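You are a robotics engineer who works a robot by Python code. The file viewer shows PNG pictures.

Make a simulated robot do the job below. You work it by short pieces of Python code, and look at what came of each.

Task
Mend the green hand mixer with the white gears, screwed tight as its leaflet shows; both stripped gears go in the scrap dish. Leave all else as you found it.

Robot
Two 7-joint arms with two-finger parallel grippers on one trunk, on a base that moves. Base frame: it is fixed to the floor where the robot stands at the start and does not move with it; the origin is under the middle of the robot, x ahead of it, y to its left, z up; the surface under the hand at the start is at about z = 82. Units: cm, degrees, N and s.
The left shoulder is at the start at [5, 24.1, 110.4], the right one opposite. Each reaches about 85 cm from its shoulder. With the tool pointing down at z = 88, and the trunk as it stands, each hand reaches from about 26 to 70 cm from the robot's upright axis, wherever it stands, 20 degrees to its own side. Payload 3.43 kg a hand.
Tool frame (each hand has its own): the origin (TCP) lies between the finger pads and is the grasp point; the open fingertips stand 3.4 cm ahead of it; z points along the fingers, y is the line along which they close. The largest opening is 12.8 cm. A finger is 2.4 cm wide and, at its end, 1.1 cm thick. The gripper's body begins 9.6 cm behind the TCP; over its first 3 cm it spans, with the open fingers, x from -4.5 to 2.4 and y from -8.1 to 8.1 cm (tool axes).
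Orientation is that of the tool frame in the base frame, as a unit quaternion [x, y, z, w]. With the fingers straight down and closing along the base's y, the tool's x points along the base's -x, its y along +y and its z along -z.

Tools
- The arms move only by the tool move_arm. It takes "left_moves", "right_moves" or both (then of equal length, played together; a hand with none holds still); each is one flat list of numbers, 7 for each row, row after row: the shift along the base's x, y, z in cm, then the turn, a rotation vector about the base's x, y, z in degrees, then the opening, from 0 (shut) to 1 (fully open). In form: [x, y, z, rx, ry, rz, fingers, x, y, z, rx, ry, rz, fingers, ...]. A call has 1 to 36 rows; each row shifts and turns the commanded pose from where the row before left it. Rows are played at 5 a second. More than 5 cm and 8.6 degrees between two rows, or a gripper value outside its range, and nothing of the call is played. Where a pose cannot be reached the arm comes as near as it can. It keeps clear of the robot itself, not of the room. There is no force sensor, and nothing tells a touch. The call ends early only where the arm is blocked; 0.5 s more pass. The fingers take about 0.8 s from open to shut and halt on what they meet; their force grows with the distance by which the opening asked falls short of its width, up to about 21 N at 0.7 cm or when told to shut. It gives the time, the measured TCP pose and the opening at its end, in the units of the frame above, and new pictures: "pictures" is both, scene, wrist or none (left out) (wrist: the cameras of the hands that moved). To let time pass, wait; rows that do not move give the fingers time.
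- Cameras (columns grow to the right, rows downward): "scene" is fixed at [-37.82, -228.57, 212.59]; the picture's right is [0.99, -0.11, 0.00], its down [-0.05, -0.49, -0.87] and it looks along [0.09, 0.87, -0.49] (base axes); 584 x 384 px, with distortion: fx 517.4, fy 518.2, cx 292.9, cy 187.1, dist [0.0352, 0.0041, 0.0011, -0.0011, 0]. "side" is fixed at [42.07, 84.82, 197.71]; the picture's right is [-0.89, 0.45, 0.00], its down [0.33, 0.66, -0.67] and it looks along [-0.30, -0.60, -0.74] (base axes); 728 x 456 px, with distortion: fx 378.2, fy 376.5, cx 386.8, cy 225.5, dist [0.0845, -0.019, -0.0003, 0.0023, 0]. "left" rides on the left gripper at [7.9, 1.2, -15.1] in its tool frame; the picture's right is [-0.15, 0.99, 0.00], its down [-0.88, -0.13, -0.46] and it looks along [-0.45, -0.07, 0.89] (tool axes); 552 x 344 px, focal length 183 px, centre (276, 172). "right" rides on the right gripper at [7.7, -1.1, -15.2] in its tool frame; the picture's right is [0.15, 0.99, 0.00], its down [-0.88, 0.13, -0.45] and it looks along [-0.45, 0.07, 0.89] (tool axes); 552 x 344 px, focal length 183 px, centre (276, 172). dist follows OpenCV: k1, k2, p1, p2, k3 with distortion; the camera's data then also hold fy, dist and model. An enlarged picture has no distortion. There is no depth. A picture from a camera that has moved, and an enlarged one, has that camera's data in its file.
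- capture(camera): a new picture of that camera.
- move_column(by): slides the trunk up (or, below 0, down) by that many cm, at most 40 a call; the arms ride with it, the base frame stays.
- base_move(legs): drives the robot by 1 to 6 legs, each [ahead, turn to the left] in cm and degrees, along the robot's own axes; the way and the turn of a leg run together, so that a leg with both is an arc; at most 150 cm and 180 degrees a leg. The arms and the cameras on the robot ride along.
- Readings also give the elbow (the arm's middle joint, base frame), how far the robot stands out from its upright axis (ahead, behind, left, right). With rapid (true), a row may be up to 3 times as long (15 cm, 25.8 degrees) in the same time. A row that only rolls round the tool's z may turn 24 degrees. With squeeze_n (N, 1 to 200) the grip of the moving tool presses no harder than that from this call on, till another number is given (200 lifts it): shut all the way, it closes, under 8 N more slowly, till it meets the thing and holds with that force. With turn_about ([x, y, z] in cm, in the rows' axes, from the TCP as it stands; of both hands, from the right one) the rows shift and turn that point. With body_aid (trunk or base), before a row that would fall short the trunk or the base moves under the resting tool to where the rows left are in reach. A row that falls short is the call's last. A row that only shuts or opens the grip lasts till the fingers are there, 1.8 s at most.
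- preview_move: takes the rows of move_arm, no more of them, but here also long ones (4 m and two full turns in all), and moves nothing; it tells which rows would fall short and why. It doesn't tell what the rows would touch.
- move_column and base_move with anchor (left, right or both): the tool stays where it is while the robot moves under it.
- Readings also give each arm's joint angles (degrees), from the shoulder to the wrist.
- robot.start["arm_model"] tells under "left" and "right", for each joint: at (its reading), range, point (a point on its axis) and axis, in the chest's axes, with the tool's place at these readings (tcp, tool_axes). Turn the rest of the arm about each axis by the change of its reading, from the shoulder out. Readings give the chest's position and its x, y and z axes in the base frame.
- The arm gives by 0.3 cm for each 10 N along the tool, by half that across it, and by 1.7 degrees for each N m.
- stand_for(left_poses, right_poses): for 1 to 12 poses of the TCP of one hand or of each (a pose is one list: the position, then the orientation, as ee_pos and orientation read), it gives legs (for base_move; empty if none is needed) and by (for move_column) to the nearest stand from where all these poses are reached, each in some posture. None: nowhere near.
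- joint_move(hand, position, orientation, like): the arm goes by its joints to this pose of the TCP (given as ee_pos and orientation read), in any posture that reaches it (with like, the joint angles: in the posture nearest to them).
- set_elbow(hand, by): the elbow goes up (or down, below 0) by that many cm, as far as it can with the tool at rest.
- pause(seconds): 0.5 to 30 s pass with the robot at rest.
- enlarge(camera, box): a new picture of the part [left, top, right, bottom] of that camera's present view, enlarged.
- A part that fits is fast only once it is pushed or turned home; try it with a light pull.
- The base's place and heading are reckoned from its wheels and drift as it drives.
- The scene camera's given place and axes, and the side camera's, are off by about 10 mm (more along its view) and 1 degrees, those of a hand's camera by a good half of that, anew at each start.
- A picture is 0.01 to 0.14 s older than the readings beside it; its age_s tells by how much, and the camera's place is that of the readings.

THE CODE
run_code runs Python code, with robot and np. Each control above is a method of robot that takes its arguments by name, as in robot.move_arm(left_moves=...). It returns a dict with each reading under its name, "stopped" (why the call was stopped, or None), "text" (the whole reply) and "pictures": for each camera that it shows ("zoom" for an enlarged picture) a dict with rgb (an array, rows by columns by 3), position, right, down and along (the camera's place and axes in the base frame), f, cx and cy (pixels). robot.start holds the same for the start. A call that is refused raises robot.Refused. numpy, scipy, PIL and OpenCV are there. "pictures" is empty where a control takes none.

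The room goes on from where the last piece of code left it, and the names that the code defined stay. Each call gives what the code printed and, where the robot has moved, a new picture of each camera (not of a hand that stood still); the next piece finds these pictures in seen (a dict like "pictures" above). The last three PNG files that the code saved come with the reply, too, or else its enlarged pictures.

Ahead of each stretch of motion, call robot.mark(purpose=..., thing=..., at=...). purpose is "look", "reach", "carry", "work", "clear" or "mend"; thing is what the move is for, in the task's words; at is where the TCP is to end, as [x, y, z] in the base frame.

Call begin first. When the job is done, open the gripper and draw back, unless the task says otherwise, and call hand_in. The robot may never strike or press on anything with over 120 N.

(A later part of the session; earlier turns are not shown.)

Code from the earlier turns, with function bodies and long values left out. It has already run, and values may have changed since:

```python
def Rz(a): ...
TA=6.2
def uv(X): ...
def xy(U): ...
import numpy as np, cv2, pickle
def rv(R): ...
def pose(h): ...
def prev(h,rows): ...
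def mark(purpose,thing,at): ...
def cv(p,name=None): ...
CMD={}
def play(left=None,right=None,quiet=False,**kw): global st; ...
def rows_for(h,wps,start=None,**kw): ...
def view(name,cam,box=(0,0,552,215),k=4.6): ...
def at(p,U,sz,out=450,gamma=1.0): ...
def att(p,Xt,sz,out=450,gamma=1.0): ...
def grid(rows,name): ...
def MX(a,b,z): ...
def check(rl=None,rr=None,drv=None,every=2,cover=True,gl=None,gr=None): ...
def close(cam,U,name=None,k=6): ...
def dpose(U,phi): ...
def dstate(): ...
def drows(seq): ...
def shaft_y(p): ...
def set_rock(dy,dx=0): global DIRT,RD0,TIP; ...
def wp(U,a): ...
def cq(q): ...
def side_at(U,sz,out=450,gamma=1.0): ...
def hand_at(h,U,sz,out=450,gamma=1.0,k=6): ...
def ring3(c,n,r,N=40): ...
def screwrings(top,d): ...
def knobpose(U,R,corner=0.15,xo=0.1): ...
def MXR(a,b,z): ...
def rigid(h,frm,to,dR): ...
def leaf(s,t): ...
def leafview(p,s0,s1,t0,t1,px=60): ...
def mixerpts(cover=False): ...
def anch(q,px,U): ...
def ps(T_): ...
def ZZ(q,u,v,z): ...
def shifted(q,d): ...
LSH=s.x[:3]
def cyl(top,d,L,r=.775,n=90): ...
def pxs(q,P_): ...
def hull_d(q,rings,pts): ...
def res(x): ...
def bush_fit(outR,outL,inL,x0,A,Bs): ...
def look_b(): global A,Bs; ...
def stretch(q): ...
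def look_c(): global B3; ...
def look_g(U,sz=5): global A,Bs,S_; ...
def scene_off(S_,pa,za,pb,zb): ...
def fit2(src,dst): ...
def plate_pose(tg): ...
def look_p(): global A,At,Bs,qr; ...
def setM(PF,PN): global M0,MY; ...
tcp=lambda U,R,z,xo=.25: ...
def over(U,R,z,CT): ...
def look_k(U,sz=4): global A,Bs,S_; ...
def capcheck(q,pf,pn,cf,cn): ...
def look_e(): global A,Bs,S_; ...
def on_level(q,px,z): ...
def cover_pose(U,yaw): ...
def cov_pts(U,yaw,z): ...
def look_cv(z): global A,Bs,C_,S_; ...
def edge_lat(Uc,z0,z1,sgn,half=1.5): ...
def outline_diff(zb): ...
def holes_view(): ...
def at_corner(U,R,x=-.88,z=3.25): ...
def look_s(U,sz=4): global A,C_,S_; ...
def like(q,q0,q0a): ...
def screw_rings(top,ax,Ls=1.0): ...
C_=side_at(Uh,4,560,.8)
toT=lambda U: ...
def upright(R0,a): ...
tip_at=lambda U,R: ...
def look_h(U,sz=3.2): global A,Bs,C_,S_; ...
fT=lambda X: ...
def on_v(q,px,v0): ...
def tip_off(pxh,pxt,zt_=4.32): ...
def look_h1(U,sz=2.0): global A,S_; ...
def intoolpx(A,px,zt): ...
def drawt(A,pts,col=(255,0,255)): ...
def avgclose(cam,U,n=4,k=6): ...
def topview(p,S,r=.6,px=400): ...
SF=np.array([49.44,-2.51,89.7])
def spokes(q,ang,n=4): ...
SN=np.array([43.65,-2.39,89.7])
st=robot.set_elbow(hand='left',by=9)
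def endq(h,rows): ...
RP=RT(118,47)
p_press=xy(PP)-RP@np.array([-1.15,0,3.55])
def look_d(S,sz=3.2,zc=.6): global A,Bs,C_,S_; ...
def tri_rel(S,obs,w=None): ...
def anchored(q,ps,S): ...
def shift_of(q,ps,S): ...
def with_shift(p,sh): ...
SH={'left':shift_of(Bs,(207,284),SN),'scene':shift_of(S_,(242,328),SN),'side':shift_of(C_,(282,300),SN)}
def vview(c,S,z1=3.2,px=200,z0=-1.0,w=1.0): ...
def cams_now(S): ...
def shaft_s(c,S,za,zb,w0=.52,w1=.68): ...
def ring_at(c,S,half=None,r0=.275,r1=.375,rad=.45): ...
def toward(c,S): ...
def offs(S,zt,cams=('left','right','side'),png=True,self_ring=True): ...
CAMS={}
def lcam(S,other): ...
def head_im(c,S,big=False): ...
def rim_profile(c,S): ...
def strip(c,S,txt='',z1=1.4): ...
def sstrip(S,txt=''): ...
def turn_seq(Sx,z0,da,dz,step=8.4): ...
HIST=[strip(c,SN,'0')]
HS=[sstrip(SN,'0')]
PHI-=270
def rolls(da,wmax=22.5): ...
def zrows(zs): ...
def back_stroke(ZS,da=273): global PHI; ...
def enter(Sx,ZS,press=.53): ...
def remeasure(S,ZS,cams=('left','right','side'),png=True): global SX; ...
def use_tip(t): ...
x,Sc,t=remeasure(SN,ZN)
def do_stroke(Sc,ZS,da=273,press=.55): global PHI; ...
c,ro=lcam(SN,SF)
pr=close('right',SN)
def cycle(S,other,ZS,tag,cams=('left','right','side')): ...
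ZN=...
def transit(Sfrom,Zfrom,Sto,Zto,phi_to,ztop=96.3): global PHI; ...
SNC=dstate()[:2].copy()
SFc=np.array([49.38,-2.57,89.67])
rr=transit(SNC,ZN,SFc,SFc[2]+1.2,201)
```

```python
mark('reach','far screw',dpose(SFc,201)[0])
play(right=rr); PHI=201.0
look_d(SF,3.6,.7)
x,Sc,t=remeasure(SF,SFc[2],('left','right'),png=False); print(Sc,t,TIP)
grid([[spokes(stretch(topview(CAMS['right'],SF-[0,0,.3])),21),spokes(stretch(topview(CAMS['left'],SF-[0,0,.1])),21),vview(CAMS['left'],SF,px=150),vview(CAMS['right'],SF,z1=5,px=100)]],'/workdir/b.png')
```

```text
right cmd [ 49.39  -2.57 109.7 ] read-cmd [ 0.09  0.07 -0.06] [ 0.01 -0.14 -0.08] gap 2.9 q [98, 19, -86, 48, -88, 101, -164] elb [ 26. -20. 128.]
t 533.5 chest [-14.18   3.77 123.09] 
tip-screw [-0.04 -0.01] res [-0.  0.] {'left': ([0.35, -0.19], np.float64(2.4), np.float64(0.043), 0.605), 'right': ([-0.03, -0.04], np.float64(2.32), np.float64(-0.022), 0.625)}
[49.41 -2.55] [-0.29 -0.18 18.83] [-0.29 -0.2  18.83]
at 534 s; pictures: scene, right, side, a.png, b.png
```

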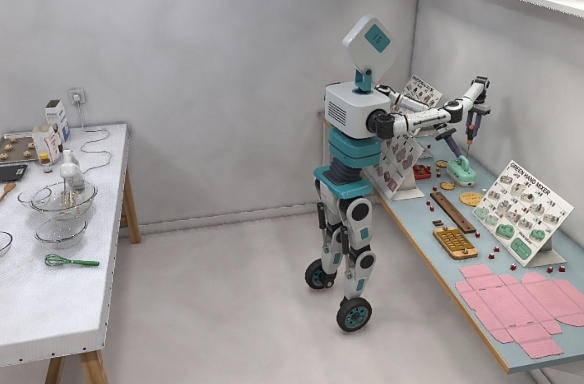

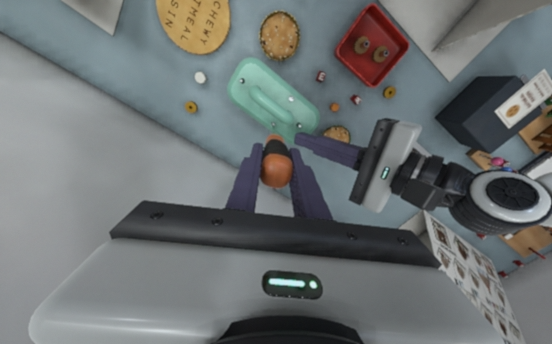

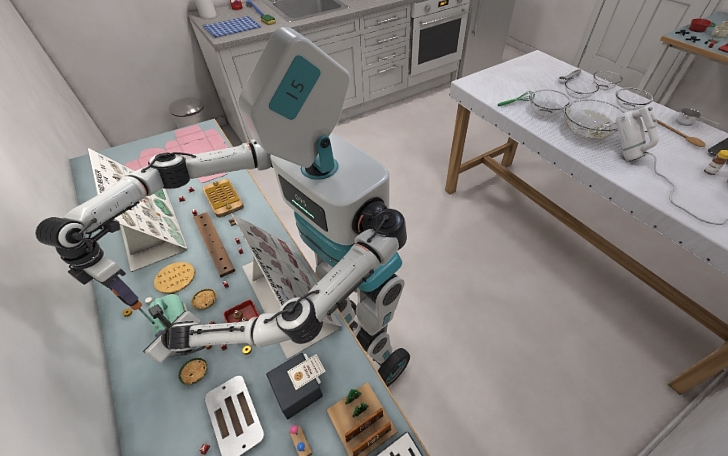

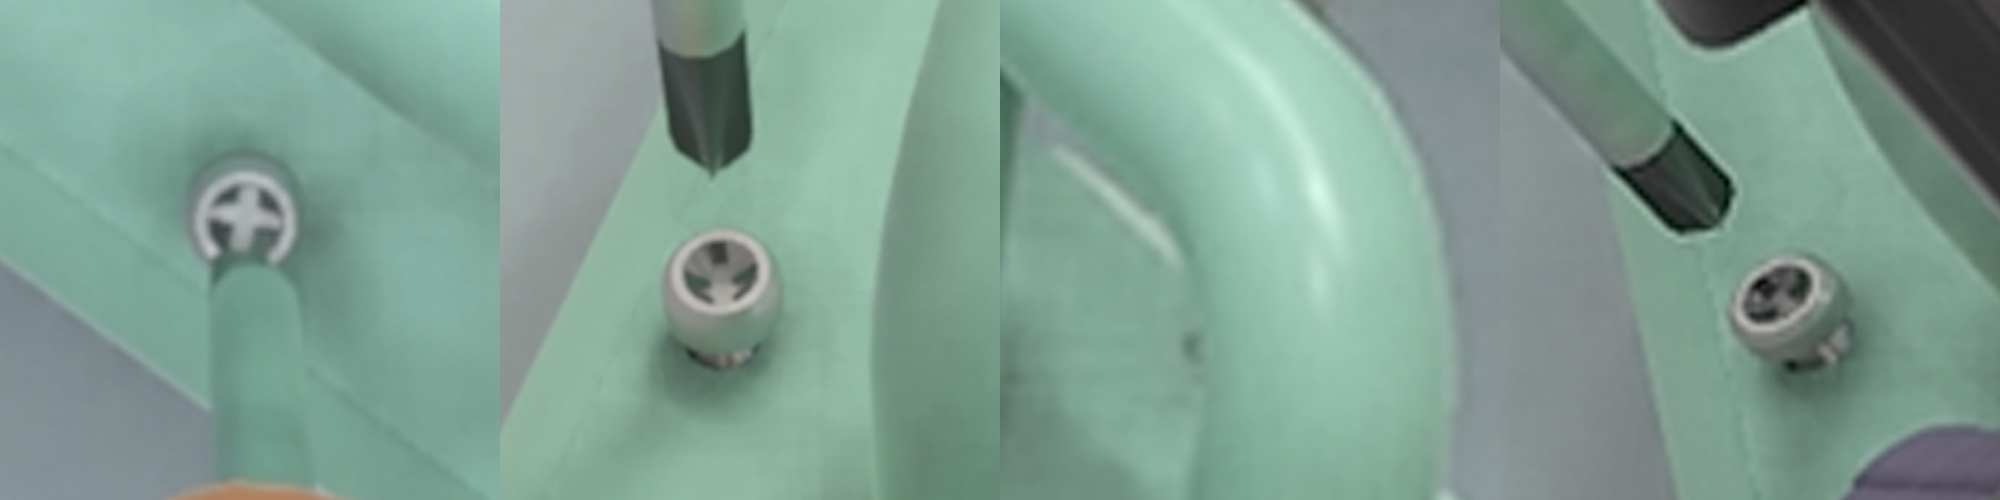

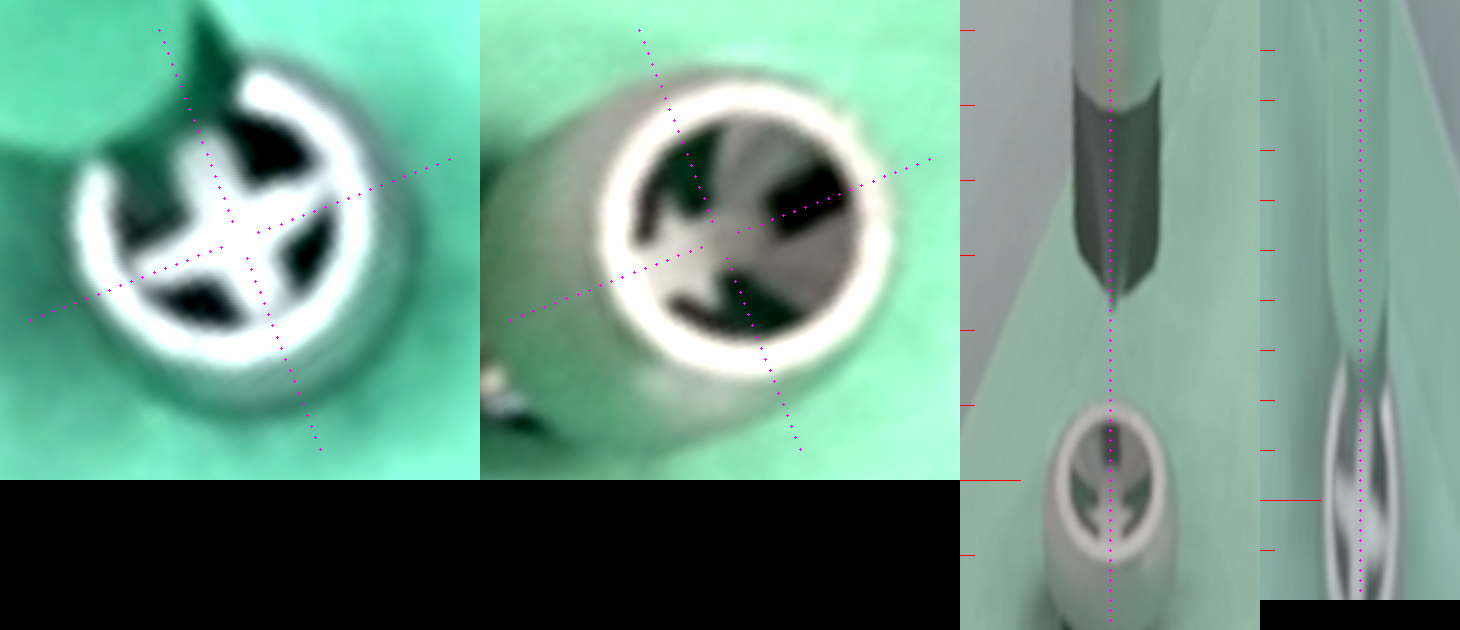

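```python
use_tip(t); ZF=SFc[2]
mark('work','far screw',dpose(SFc,204)[0])
play(right=drows([(np.r_[Sc,ZF+z],ph) for z,ph in ((.85,202.5),(.5,204),(.42,204),(.42,204))]),quiet=True); PHI=204.0
SH['side']=shift_of(C_,(277,297),SF)
x,Sc,t=remeasure(SF,ZF,('left','right','side'),png=False); print(Sc,t,TIP)
if np.abs(x).max()<.16:
    tgt=dstate()[:2]-.8*x
    play(right=drows([(np.r_[tgt,ZF+z],PHI) for z in (.3,.1,-.08,-.22,-.22)]))
    x,info=offs(SF,-.22)
```

```text
tip-screw [ 0.01 -0.02] res [-0.    0.    0.01] {'left': ([0.35, -0.18], np.float64(1.98), np.float64(0.003), 0.585), 'right': ([-0.05, -0.03], np.float64(2.08), np.float64(0.018), 0.615), 'side': ([-0.01, -0.02], np.float64(1.84), np.float64(-0.01), 0.59)}
[49.39 -2.54] [-0.27 -0.18 18.83] [-0.29 -0.18 18.83]
right cmd [ 49.41  -2.54 108.28] read-cmd [0.18 0.2  0.06] [-0.02 -0.12 -0.07] gap 2.9 q [97, 20, -86, 49, -88, 100, -167] elb [ 27. -21. 127.]
t 535.6 chest [-14.17   3.78 123.09] 
tip-screw [ 0.   -0.01] res [-0.    0.    0.01] {'left': ([0.34, -0.12], np.float64(1.33), np.float64(0.005), 0.58), 'right': ([-0.05, -0.02], np.float64(2.24), np.float64(0.013), 0.615), 'side': ([-0.01, 0.06], np.float64(1.4), np.float64(-0.005), 0.59)}
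at 536 s; pictures: scene, right, side, a.png
```

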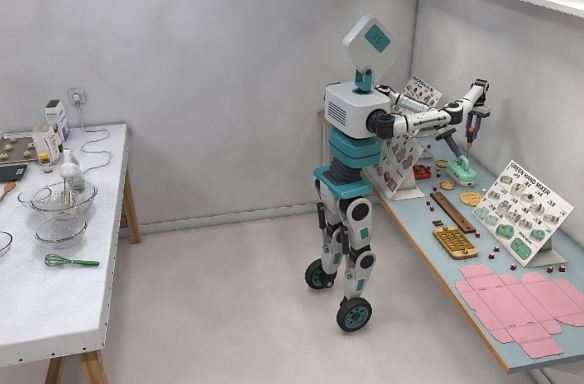

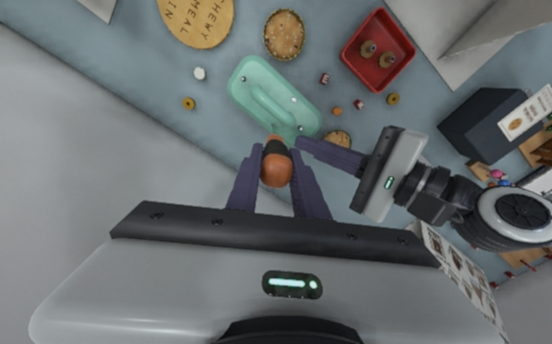

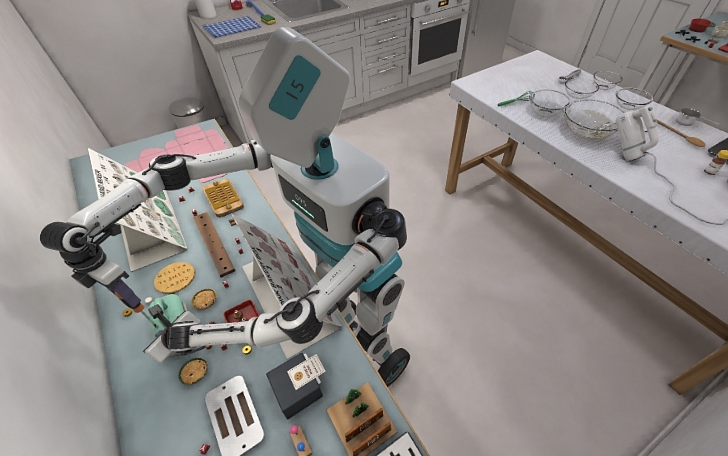

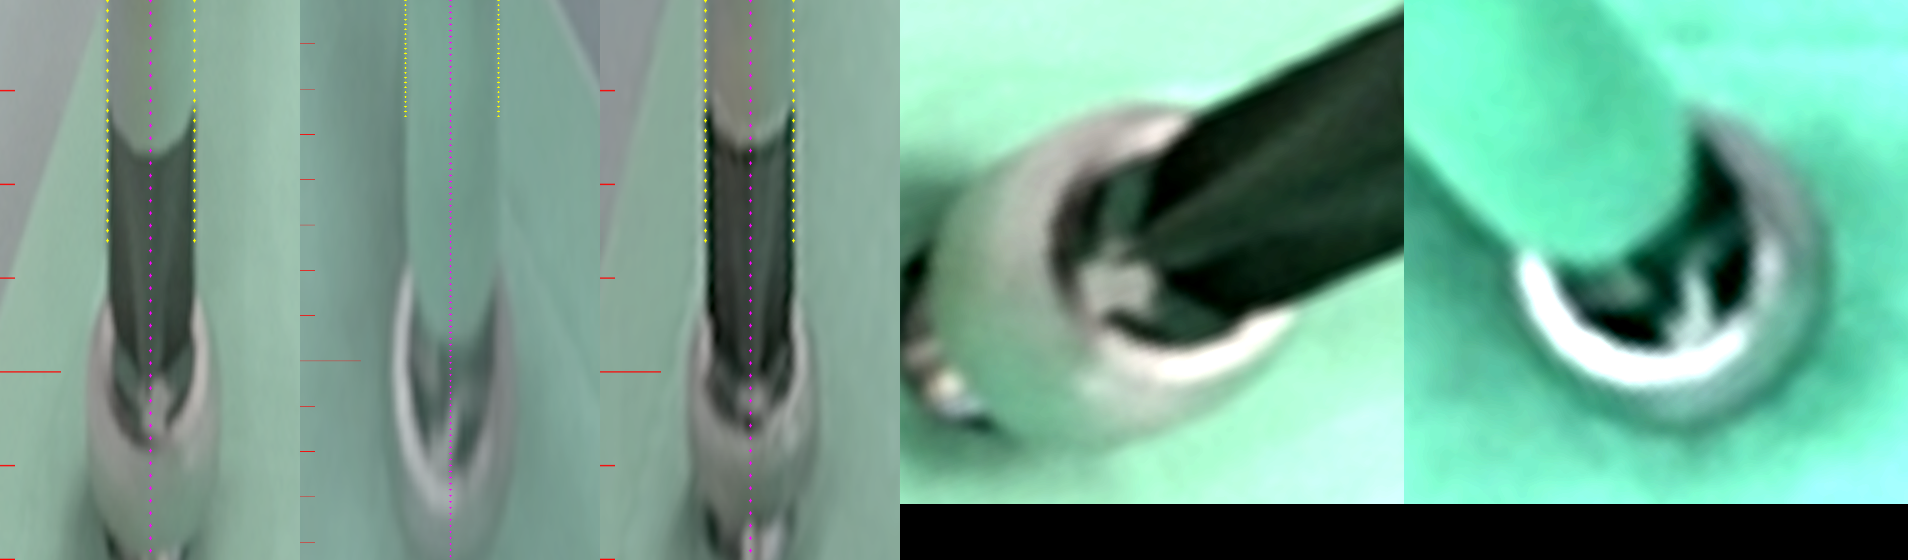

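```python
SNz=np.r_[SN[:2],ZN+.03]
def sstrip2(S,txt=''):
    v=vview(with_shift(close('side',S),SH['side']),S,z1=1.4,px=150,z0=-1.9,w=.8); im=v['rgb']; cv2.putText(im,txt,(20,20),0,.6,(255,255,0),2); return {'rgb':im}
HISTN,HSN=HIST,HS
c,ro=lcam(SF,SNz); print(ro); HIST=[strip(c,SF,'0')]; HS=[sstrip2(SF,'0')]
SX=dstate()[:2].copy()
seq=[(np.r_[SX,ZF-z],PHI) for z in (.42,.58)]+turn_seq(SX,ZF-.58,-276,-.06); PHI-=276; ZF-=.06
rows=drows(seq); print(len(rows),np.abs(np.linalg.norm(rows[:,3:6],axis=1)).max())
play(right=rows)
c,ro=lcam(SF,SNz); print(ro); HIST.append(strip(c,SF,'1')); HS.append(sstrip2(SF,'1'))
pr=close('right',SF); print('shaft_y',shaft_y(pr))
grid([HIST+HS+[at(cq(pr),SF,3,495,.8)]],'/workdir/a.png')
```

```text
[ 0.31 -0.16]
36 8.363636363636637
right cmd [ 49.41  -2.53 107.86] read-cmd [ 0.08 -0.05  0.26] [ 0.11  0.09 -0.32] gap 2.9 q [98, 20, -89, 50, -87, 99, 110] elb [ 27. -21. 128.]
t 543.2 chest [-14.2    3.81 123.19] 
[ 0.33 -0.14]
shaft_y (np.float64(0.015000000000000902), 0.73)
at 543 s; pictures: scene, right, side, a.png
```

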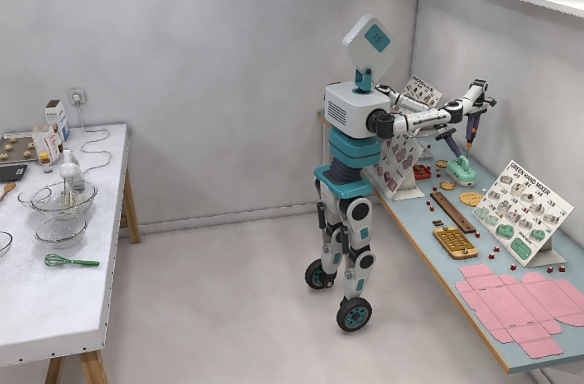

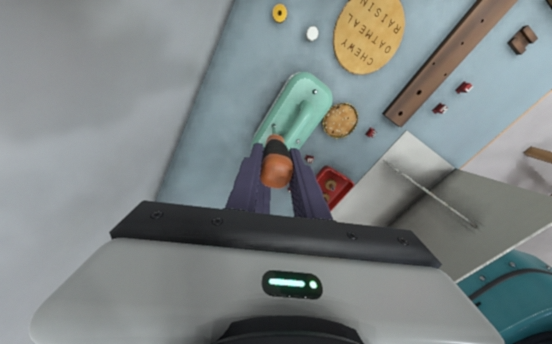

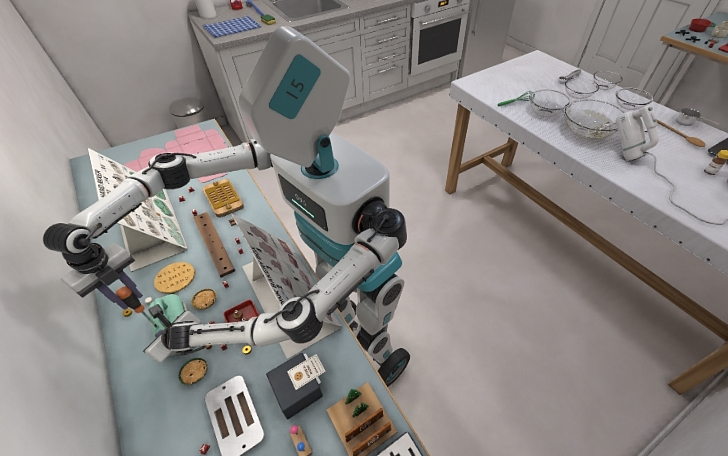

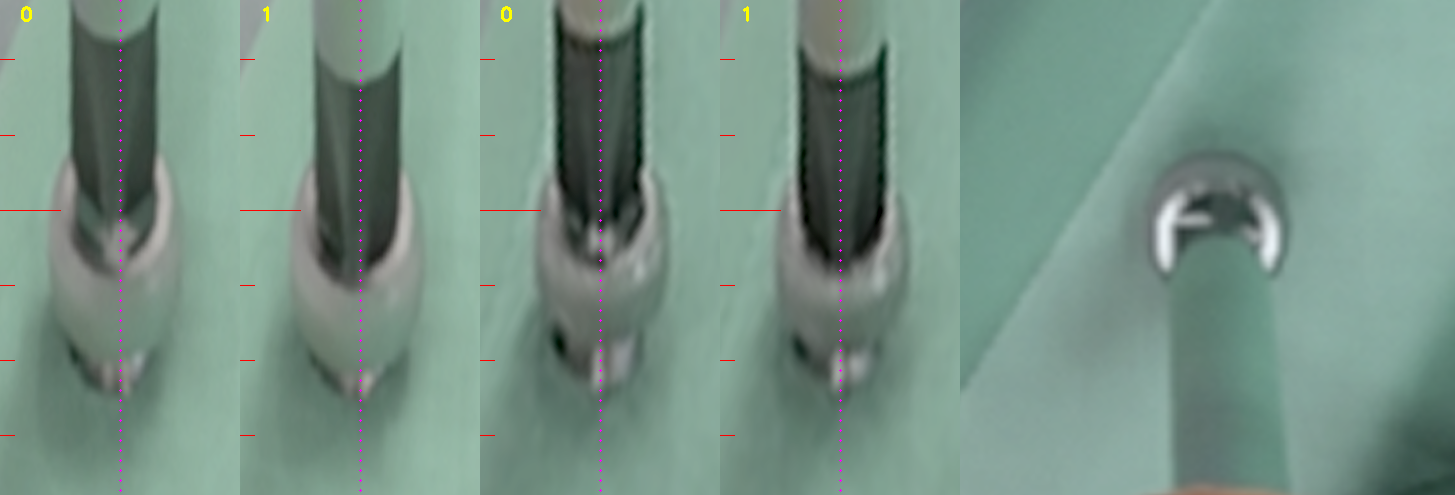

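```python
def cycle(S,other,ZS,tag,cams=('left','right','side'),da=273,back=273,press=.58,s2=sstrip2):
    play(right=back_stroke(ZS,back),quiet=True)
    x,Sc,t=remeasure(S,ZS,cams); print('tip in hand',t.round(2),'screw',Sc.round(2))
    if np.abs(x).max()>.3 or np.abs(Sc-S[:2]).max()>.35 or np.abs(t-TIP).max()>.25: raise RuntimeError('check')
    use_tip(t); do_stroke(Sc,ZS,da,press)
    c,ro=lcam(S,other); HIST.append(strip(c,S,tag)); HS.append(s2(S,tag)); return ZS-.06*(da-3)/270
ZF=cycle(SF,SNz,ZF,'2',da=291)
for k in (3,4,5): ZF=cycle(SF,SNz,ZF,str(k))
grid([HIST,HS],'/workdir/a.png'); print(PHI,ZF)
```

```text
tip-screw [-0.01  0.15] res [-0.  0.  0.] {'left': ([0.35, -0.18], np.float64(2.13), np.float64(-0.06), 0.6), 'right': ([-0.06, -0.15], np.float64(2.08), np.float64(-0.122), 0.605), 'side': ([-0.01, -0.02], np.float64(1.99), np.float64(-0.042), 0.615)}
tip in hand [-0.27 -0.16 18.83] screw [49.38 -2.66]
end of stroke: read-cmd [0.12 0.17 0.16] [0.34 0.15 0.37] gap 2.9 q7 127
tip-screw [ 0.01 -0.1 ] res [-0.    0.    0.01] {'left': ([0.35, -0.17], np.float64(2.05), np.float64(0.035), 0.54), 'right': ([-0.08, -0.04], np.float64(2.35), np.float64(0.093), 0.605), 'side': ([-0.01, -0.02], np.float64(2.0), np.float64(0.015), 0.57)}
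tip in hand [-0.26 -0.15 18.83] screw [49.36 -2.55]
end of stroke: read-cmd [0.22 0.03 0.12] [ 0.22 -0.05  0.53] gap 2.9 q7 127
tip-screw [ 0.05 -0.03] res [-0.    0.    0.01] {'left': ([0.35, -0.17], np.float64(2.14), np.float64(-0.032), 0.535), 'right': ([-0.13, -0.02], np.float64(2.37), np.float64(0.04), 0.55), 'side': ([-0.01, -0.02], np.float64(2.08), np.float64(-0.045), 0.58)}
tip in hand [-0.26 -0.15 18.83] screw [49.31 -2.53]
end of stroke: read-cmd [0.24 0.12 0.19] [0.14 0.02 0.46] gap 2.9 q7 127
tip-screw [-0.03  0.07] res [-0.    0.    0.01] {'left': ([0.34, -0.17], np.float64(2.17), np.float64(0.003), 0.585), 'right': ([-0.08, -0.08], np.float64(2.48), np.float64(-0.075), 0.56), 'side': ([-0.01, -0.02], np.float64(2.07), np.float64(0.003), 0.595)}
tip in hand [-0.28 -0.15 18.83] screw [49.36 -2.59]
end of stroke: read-cmd [ 0.12 -0.03  0.17] [0.35 0.03 0.21] gap 2.9 q7 127
-90.0 89.366
at 574 s; pictures: scene, right, side, a.png
```

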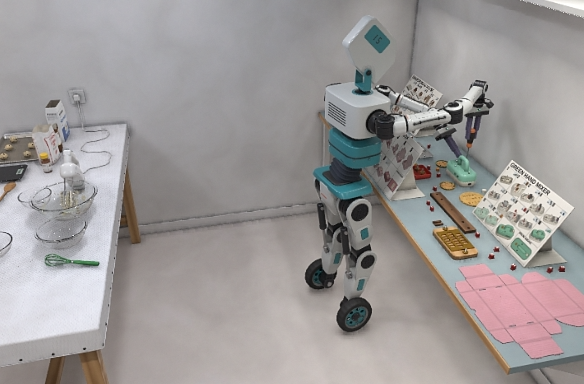

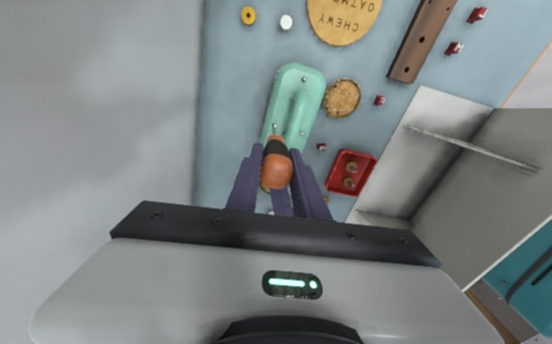

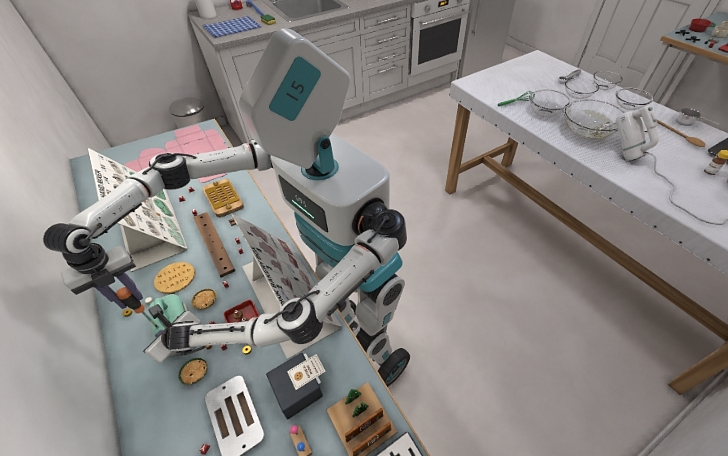

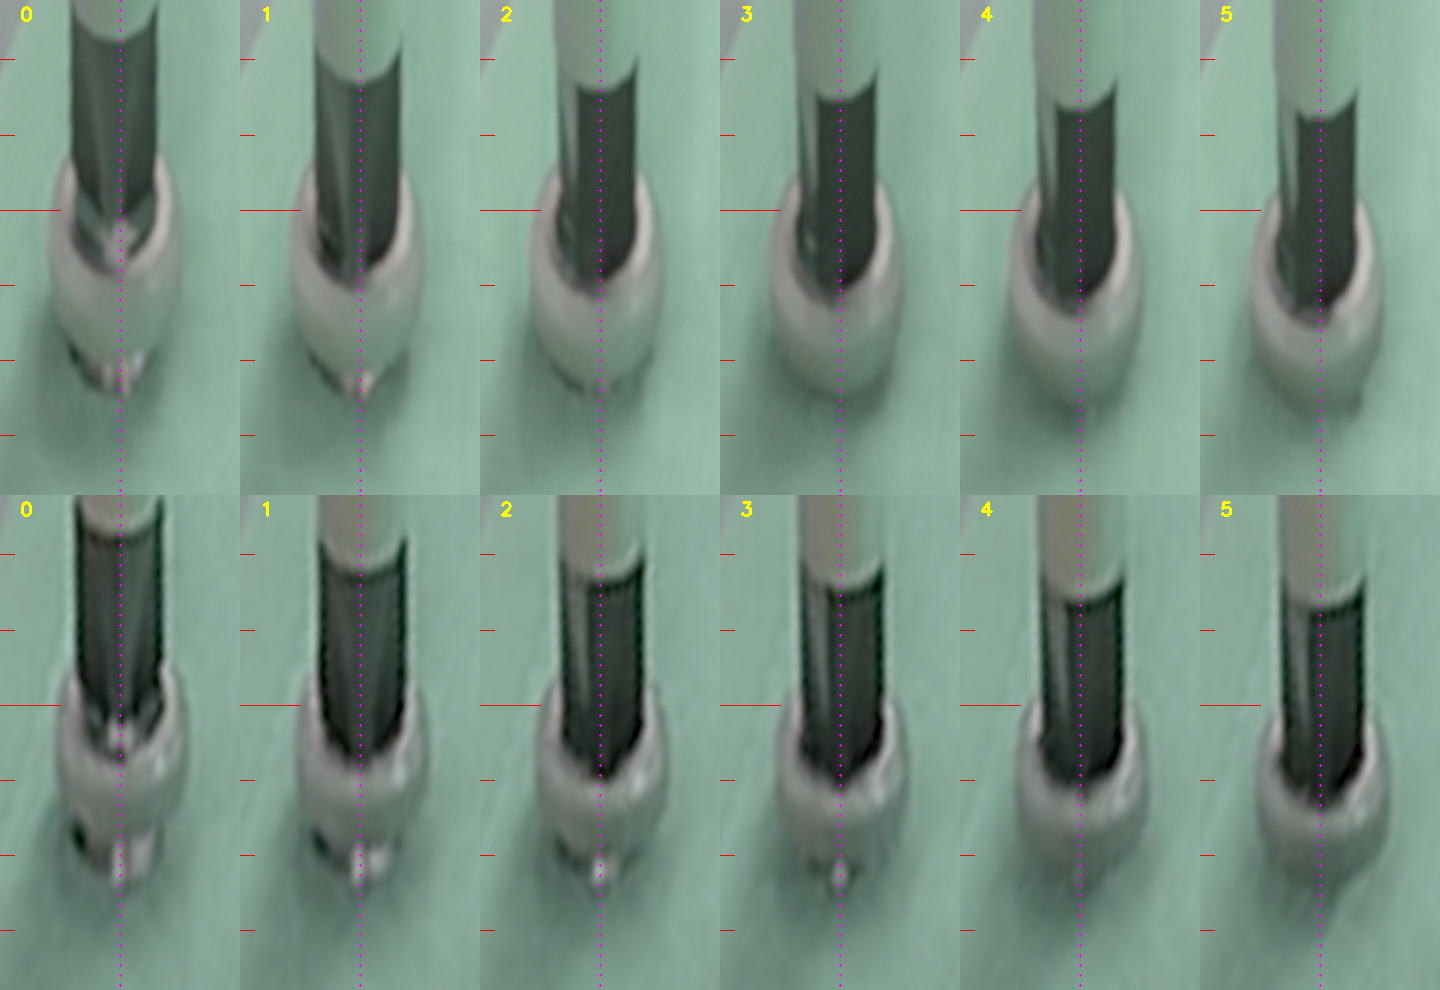

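```python
hd=RP[:,2].copy(); hd[2]=0; hd/=np.linalg.norm(hd)
pc=p_press+Rz(TA)@np.array([.2,-.1,0]); LFREE=CMD['left']
rl=rows_for('left',[dict(p=pc+[0,0,.5],v=.6,b=.2),dict(p=pc,v=.25,b=.1),dict(p=pc+[0,0,-.45]+.14*hd,v=.16)],acc=.8)
rr=back_stroke(ZF,273); print(len(rl),len(rr))
mark('work','far screw',dpose(np.r_[dstate()[:2],ZF],PHI)[0])
play(left=rl,right=rr)
x,Sc,t=remeasure(SF,ZF,('left','right')); print(Sc,t,TIP)
pw=view('Lcov','left',(190,70,400,230),4); grid([[at(cq(pw),MX(0,2,88.85),15,900,.9),side_at(MX(0,2,88.85),22,600,.9)]],'/workdir/b.png')
```

```text
8 16
left cmd [47.85  4.6  91.66] read-cmd [ 0.04 -0.1   0.76] [-0.87 -0.39  0.17] gap 0.0 q [78, 4, -99, 51, 122, -35, 132] elb [ 15.  35. 116.]
right cmd [ 49.37  -2.59 108.65] read-cmd [ 0.19 -0.13  0.23] [ 0.35 -0.35  0.35] gap 2.9 q [98, 20, -85, 49, -88, 100, -146] elb [ 27. -21. 127.]
t 577.9 chest [-14.26   3.6  122.82] 
tip-screw [ 0.1  -0.04] res [0. 0.] {'left': ([-0.23, 0.45], np.float64(1.82), np.float64(-0.075), 0.52), 'right': ([-0.19, -0.01], np.float64(2.19), np.float64(0.07), 0.6)}
[49.25 -2.52] [-0.28 -0.11 18.83] [-0.28 -0.15 18.83]
at 578 s; pictures: scene, right, left, side, a.png, b.png
```

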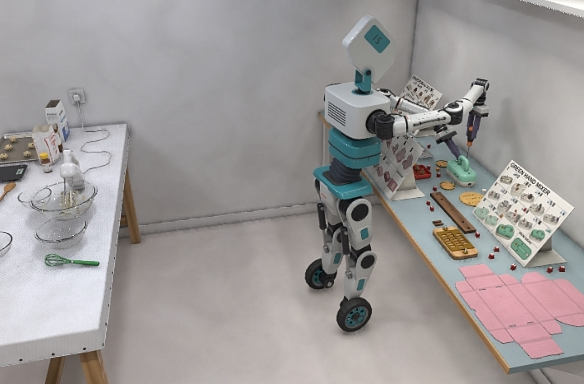

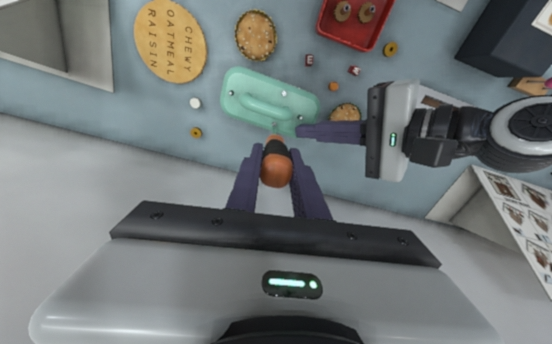

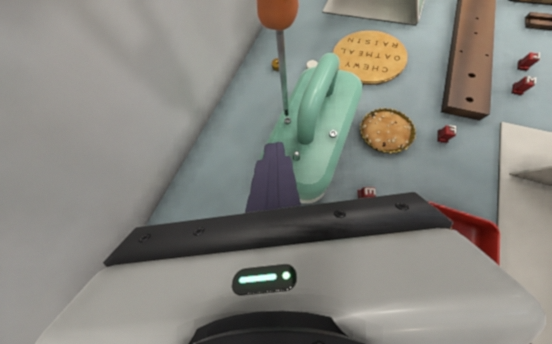

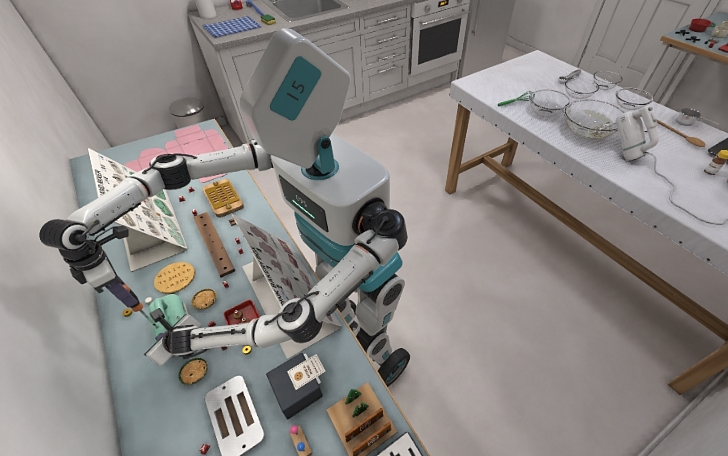

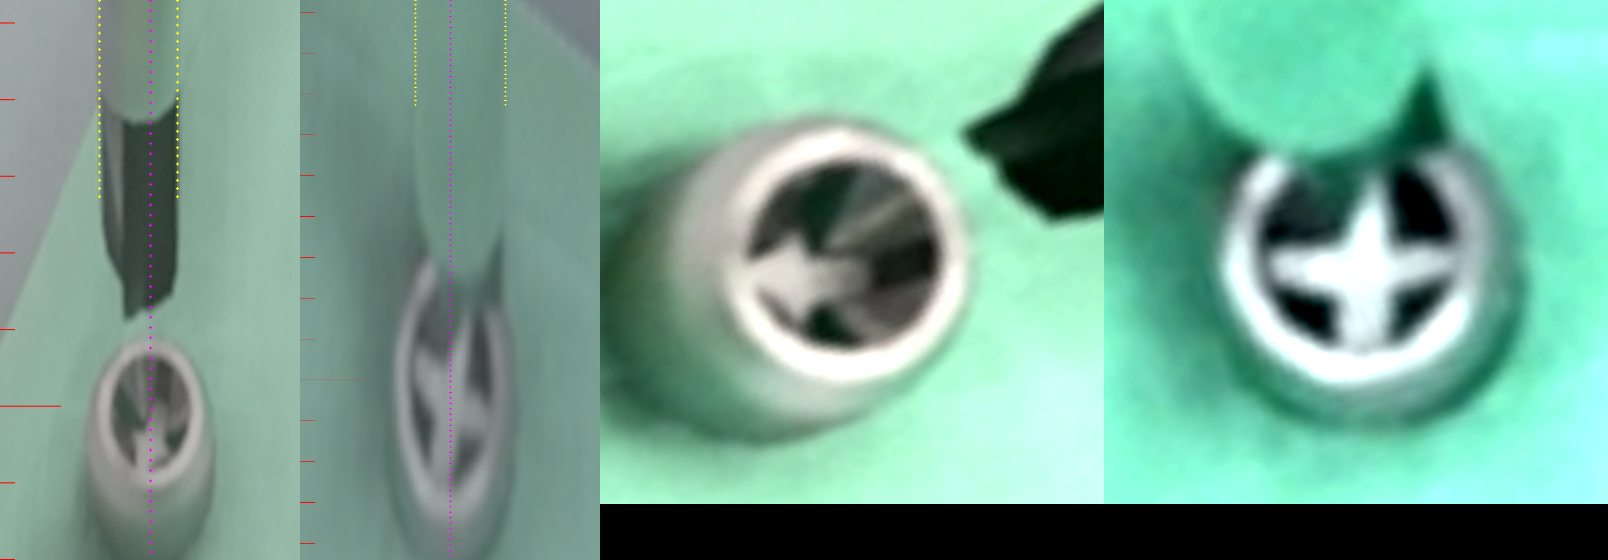

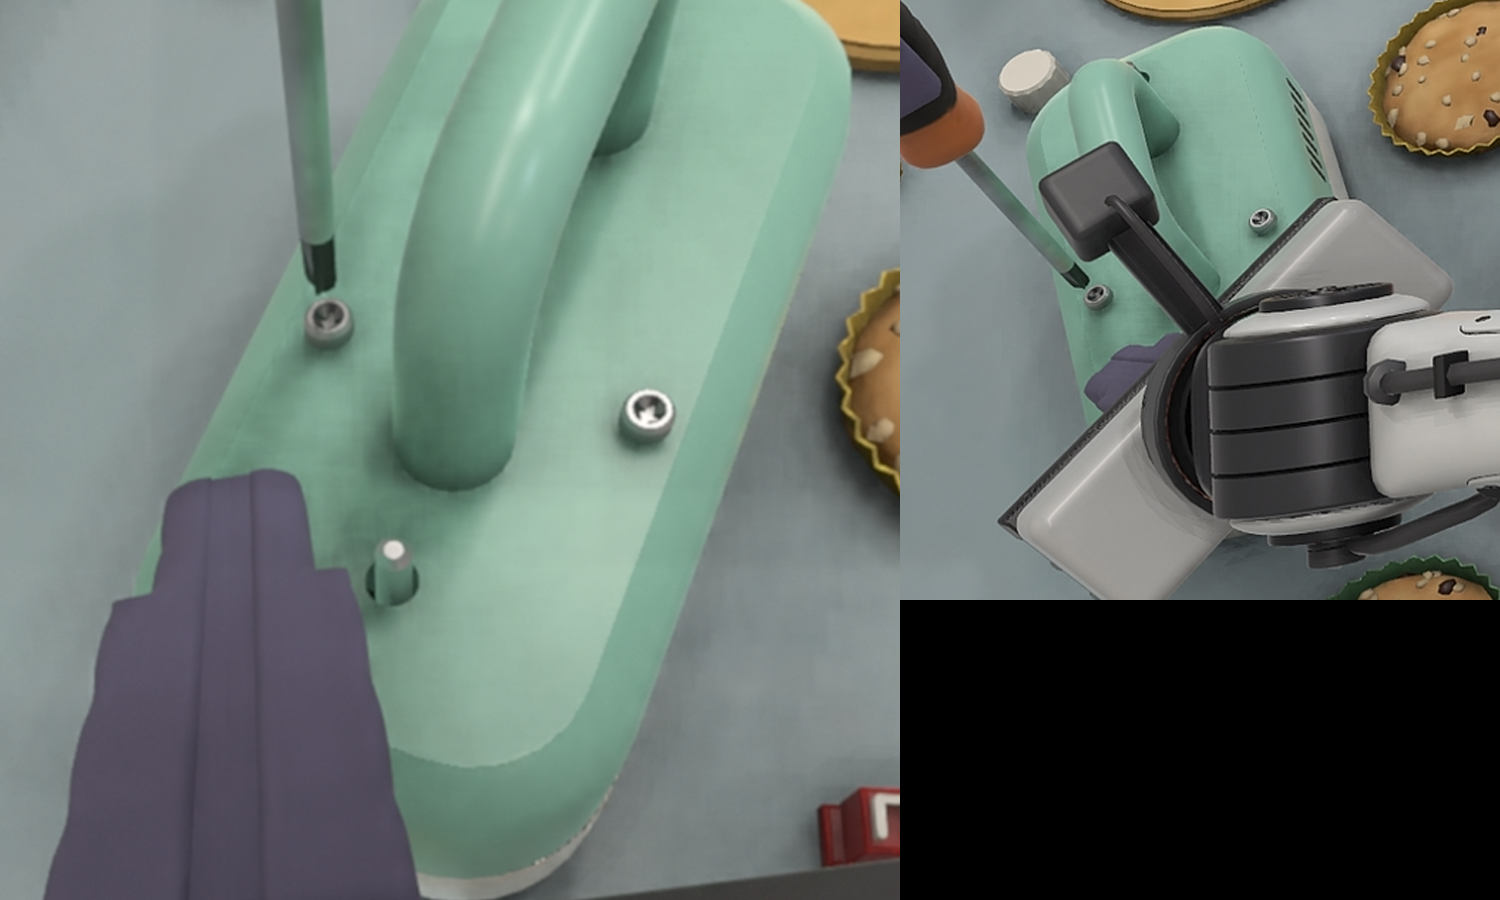

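```python
src4='''
def lcam2(S,other):
    c=dict(cv(close('left',(S+other)/2+[0,0,.5]))); c['cal']=True; c['name']=None; c=with_shift(c,LSH); ro,m=ring_at(c,other); return with_shift(c,-(Rz(TA)@np.r_[ro,0])),ro
def handle_pic():
    return att(close('right',uv(CMD['right'][0]),None,5),[0,0,0],6.5,330,.7)
def watch(S,other,tag,S0=None):
    S0=S if S0 is None else S0
    p,R=pose('right'); c_,C=CMD['right']; c,ro=lcam2(S0,other); so,_=ring_at(with_shift(close('side',other),SH['side']),other)
    print(tag,'PHI',PHI,'read-cmd',(Rz(-TA)@(p-c_)).round(2),(Rz(-TA)@rv(R@C.T)).round(2),'gap',st['right_finger_gap'],'q7',round(st['right_joint angles'][6],1),'other ring L',ro.round(2),'side',so.round(2))
    a=strip(c,S0,tag,z1=1.2)['rgb']; a=cv2.resize(a,(330,int(a.shape[0]*330/a.shape[1])))[40:560]
    WATCH.append({'rgb':np.vstack([a,handle_pic()['rgb'],att(close('right',S,None,6),TIP,2.2,330,.7)['rgb']])})
    grid([WATCH[-6:]],'/workdir/a.png')
def turn(da,wmax=22.5,**kw):
    global PHI
    rows=rolls(da,wmax) if abs(da)>17 else np.array([[0,0,0,0,0,da/2,0]]*2)
    play(right=np.vstack([rows,np.zeros((1,7))]),quiet=True,**kw); PHI+=da
'''
open('/workdir/lib16.py','w').write(src4); exec(src4)
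LSH=np.zeros(3); SFz=np.r_[SF[:2],ZF+.03]
c,ro=lcam2(SFz,SNz); print(ro,ring_at(c,SFz)); LSH=-(Rz(TA)@np.r_[ro,0]); WATCH=[]
use_tip(t)
rows=np.vstack([enter(Sc,ZF-.15,.6),rolls(-183)]); play(right=rows,quiet=True); PHI-=183; ZF-=.04
watch(SFz,SNz,'6a',SF)
```

```text
[0.04 0.02] (array([ 0.  , -0.01]), np.float64(2.112543868028462))
6a PHI 0.0 read-cmd [0.11 0.06 0.39] [ 0.15 -0.14  0.36] gap 2.9 q7 39.0 other ring L [-0.    0.01] side [-0.02  0.  ]
at 581 s; pictures: scene, right, side, a.png
```

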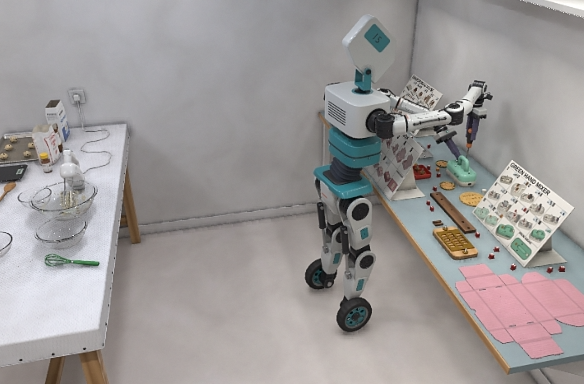

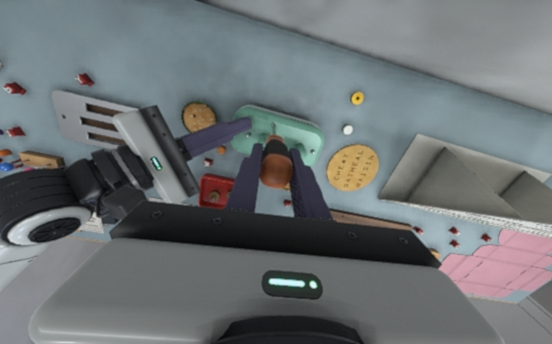

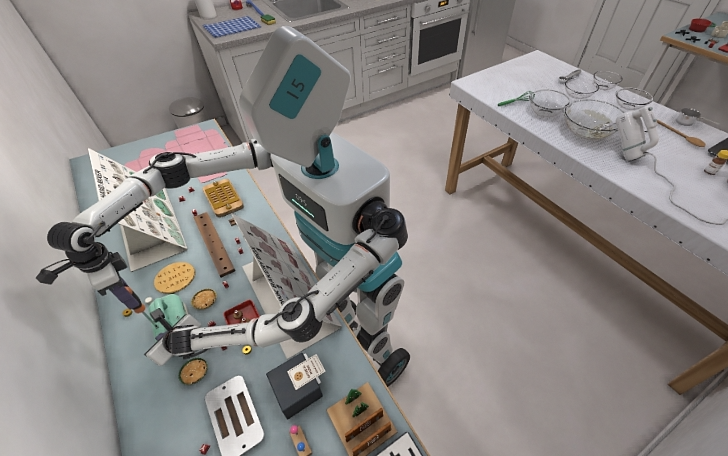

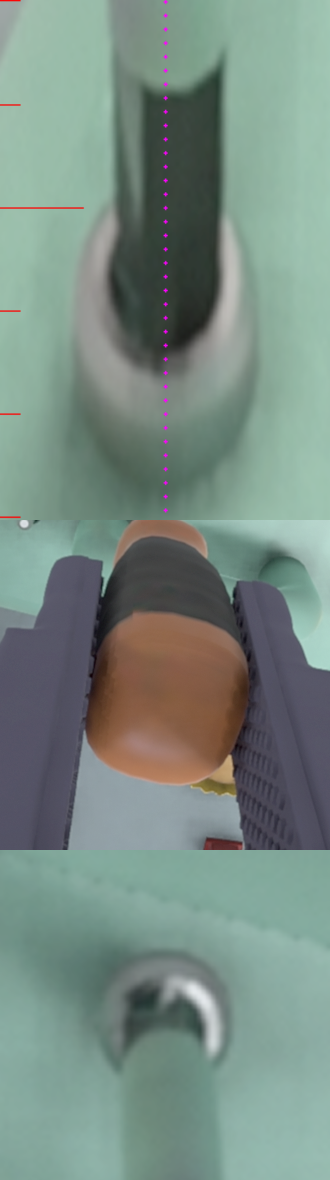

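```python
turn(-90); ZF-=.02; watch(SFz,SNz,'6b',SF)
def free_turning():
    p,R=pose('right'); c_,C=CMD['right']; return (Rz(-TA)@rv(R@C.T))[2]<.8 and st['right_finger_gap']<2.95
print(free_turning())
def remeasure2(S,ZS,cams=('left','right')):
    zt=dstate()[2]-ZS+.2; Sz=np.r_[S[:2],ZS+.03]; A_=[];b_=[];V=[]
    for k in cams:
        c=close(k,Sz+[0,0,1.0 if k!='right' else 0])
        if k=='left': c=with_shift(c,LSH)
        elif k=='right': c=with_shift(cq(c),np.array([0,0,pose('right')[0][2]-CMD['right'][0][2]]))
        else: c=with_shift(c,SH[k])
        ro,m=ring_at(c,Sz,toward(c,Sz)); c=with_shift(c,-(Rz(TA)@np.r_[ro,0])); CAMS[k]=c
        if k=='right': Sc=Sz[:2]+ro
        n,s,w=shaft_s(c,Sz,*((zt+1.9,zt+4.2) if k=='right' else (zt+.7,zt+2.2))); A_.append(n); b_.append(s); print(k,ro.round(2),round(m,2),round(s,3),w,end='; ')
    x=np.linalg.lstsq(np.array(A_),np.array(b_),rcond=None)[0]
    tipW=xy(np.r_[Sc+x,dstate()[2]]); pT_,RT_=CMD['right']; t=RT_.T@(tipW-pT_); print('off',x.round(2),'screw',Sc.round(2),'tip',t.round(2))
    grid([[stretch(topview(CAMS[k],Sz,.7,360)) for k in cams]],'/workdir/b.png')
    if np.abs(x).max()>.3 or np.abs(Sc-S[:2]).max()>.4 or np.abs(t-TIP).max()>.25: raise RuntimeError('check')
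    return x,Sc,t
if free_turning():
    play(right=back_stroke(ZF-.1,273),quiet=True)
    x,Sc,t=remeasure2(SF,ZF); use_tip(t)
    rows=np.vstack([enter(Sc,ZF-.15,.62),rolls(-93)]); play(right=rows,quiet=True); PHI-=93; ZF-=.02
    watch(SFz,SNz,'7a',SF)
```

```text
6b PHI -90.0 read-cmd [0.14 0.06 0.37] [ 0.24 -0.27  0.13] gap 2.9 q7 127.9 other ring L [0.   0.01] side [-0.02  0.  ]
True
left [ 0.01 -0.01] 2.05 0.048 0.585; right [-0.09  0.01] 2.35 -0.03 0.59; off [-0.06  0.01] screw [49.35 -2.5 ] tip [-0.32 -0.09 18.83]
7a PHI 90.0 read-cmd [0.06 0.06 0.46] [-0.38 -0.13  0.21] gap 2.9 q7 -51.9 other ring L [-0.    0.01] side [-0.02  0.  ]
at 588 s; pictures: scene, right, side, b.png, a.png
```

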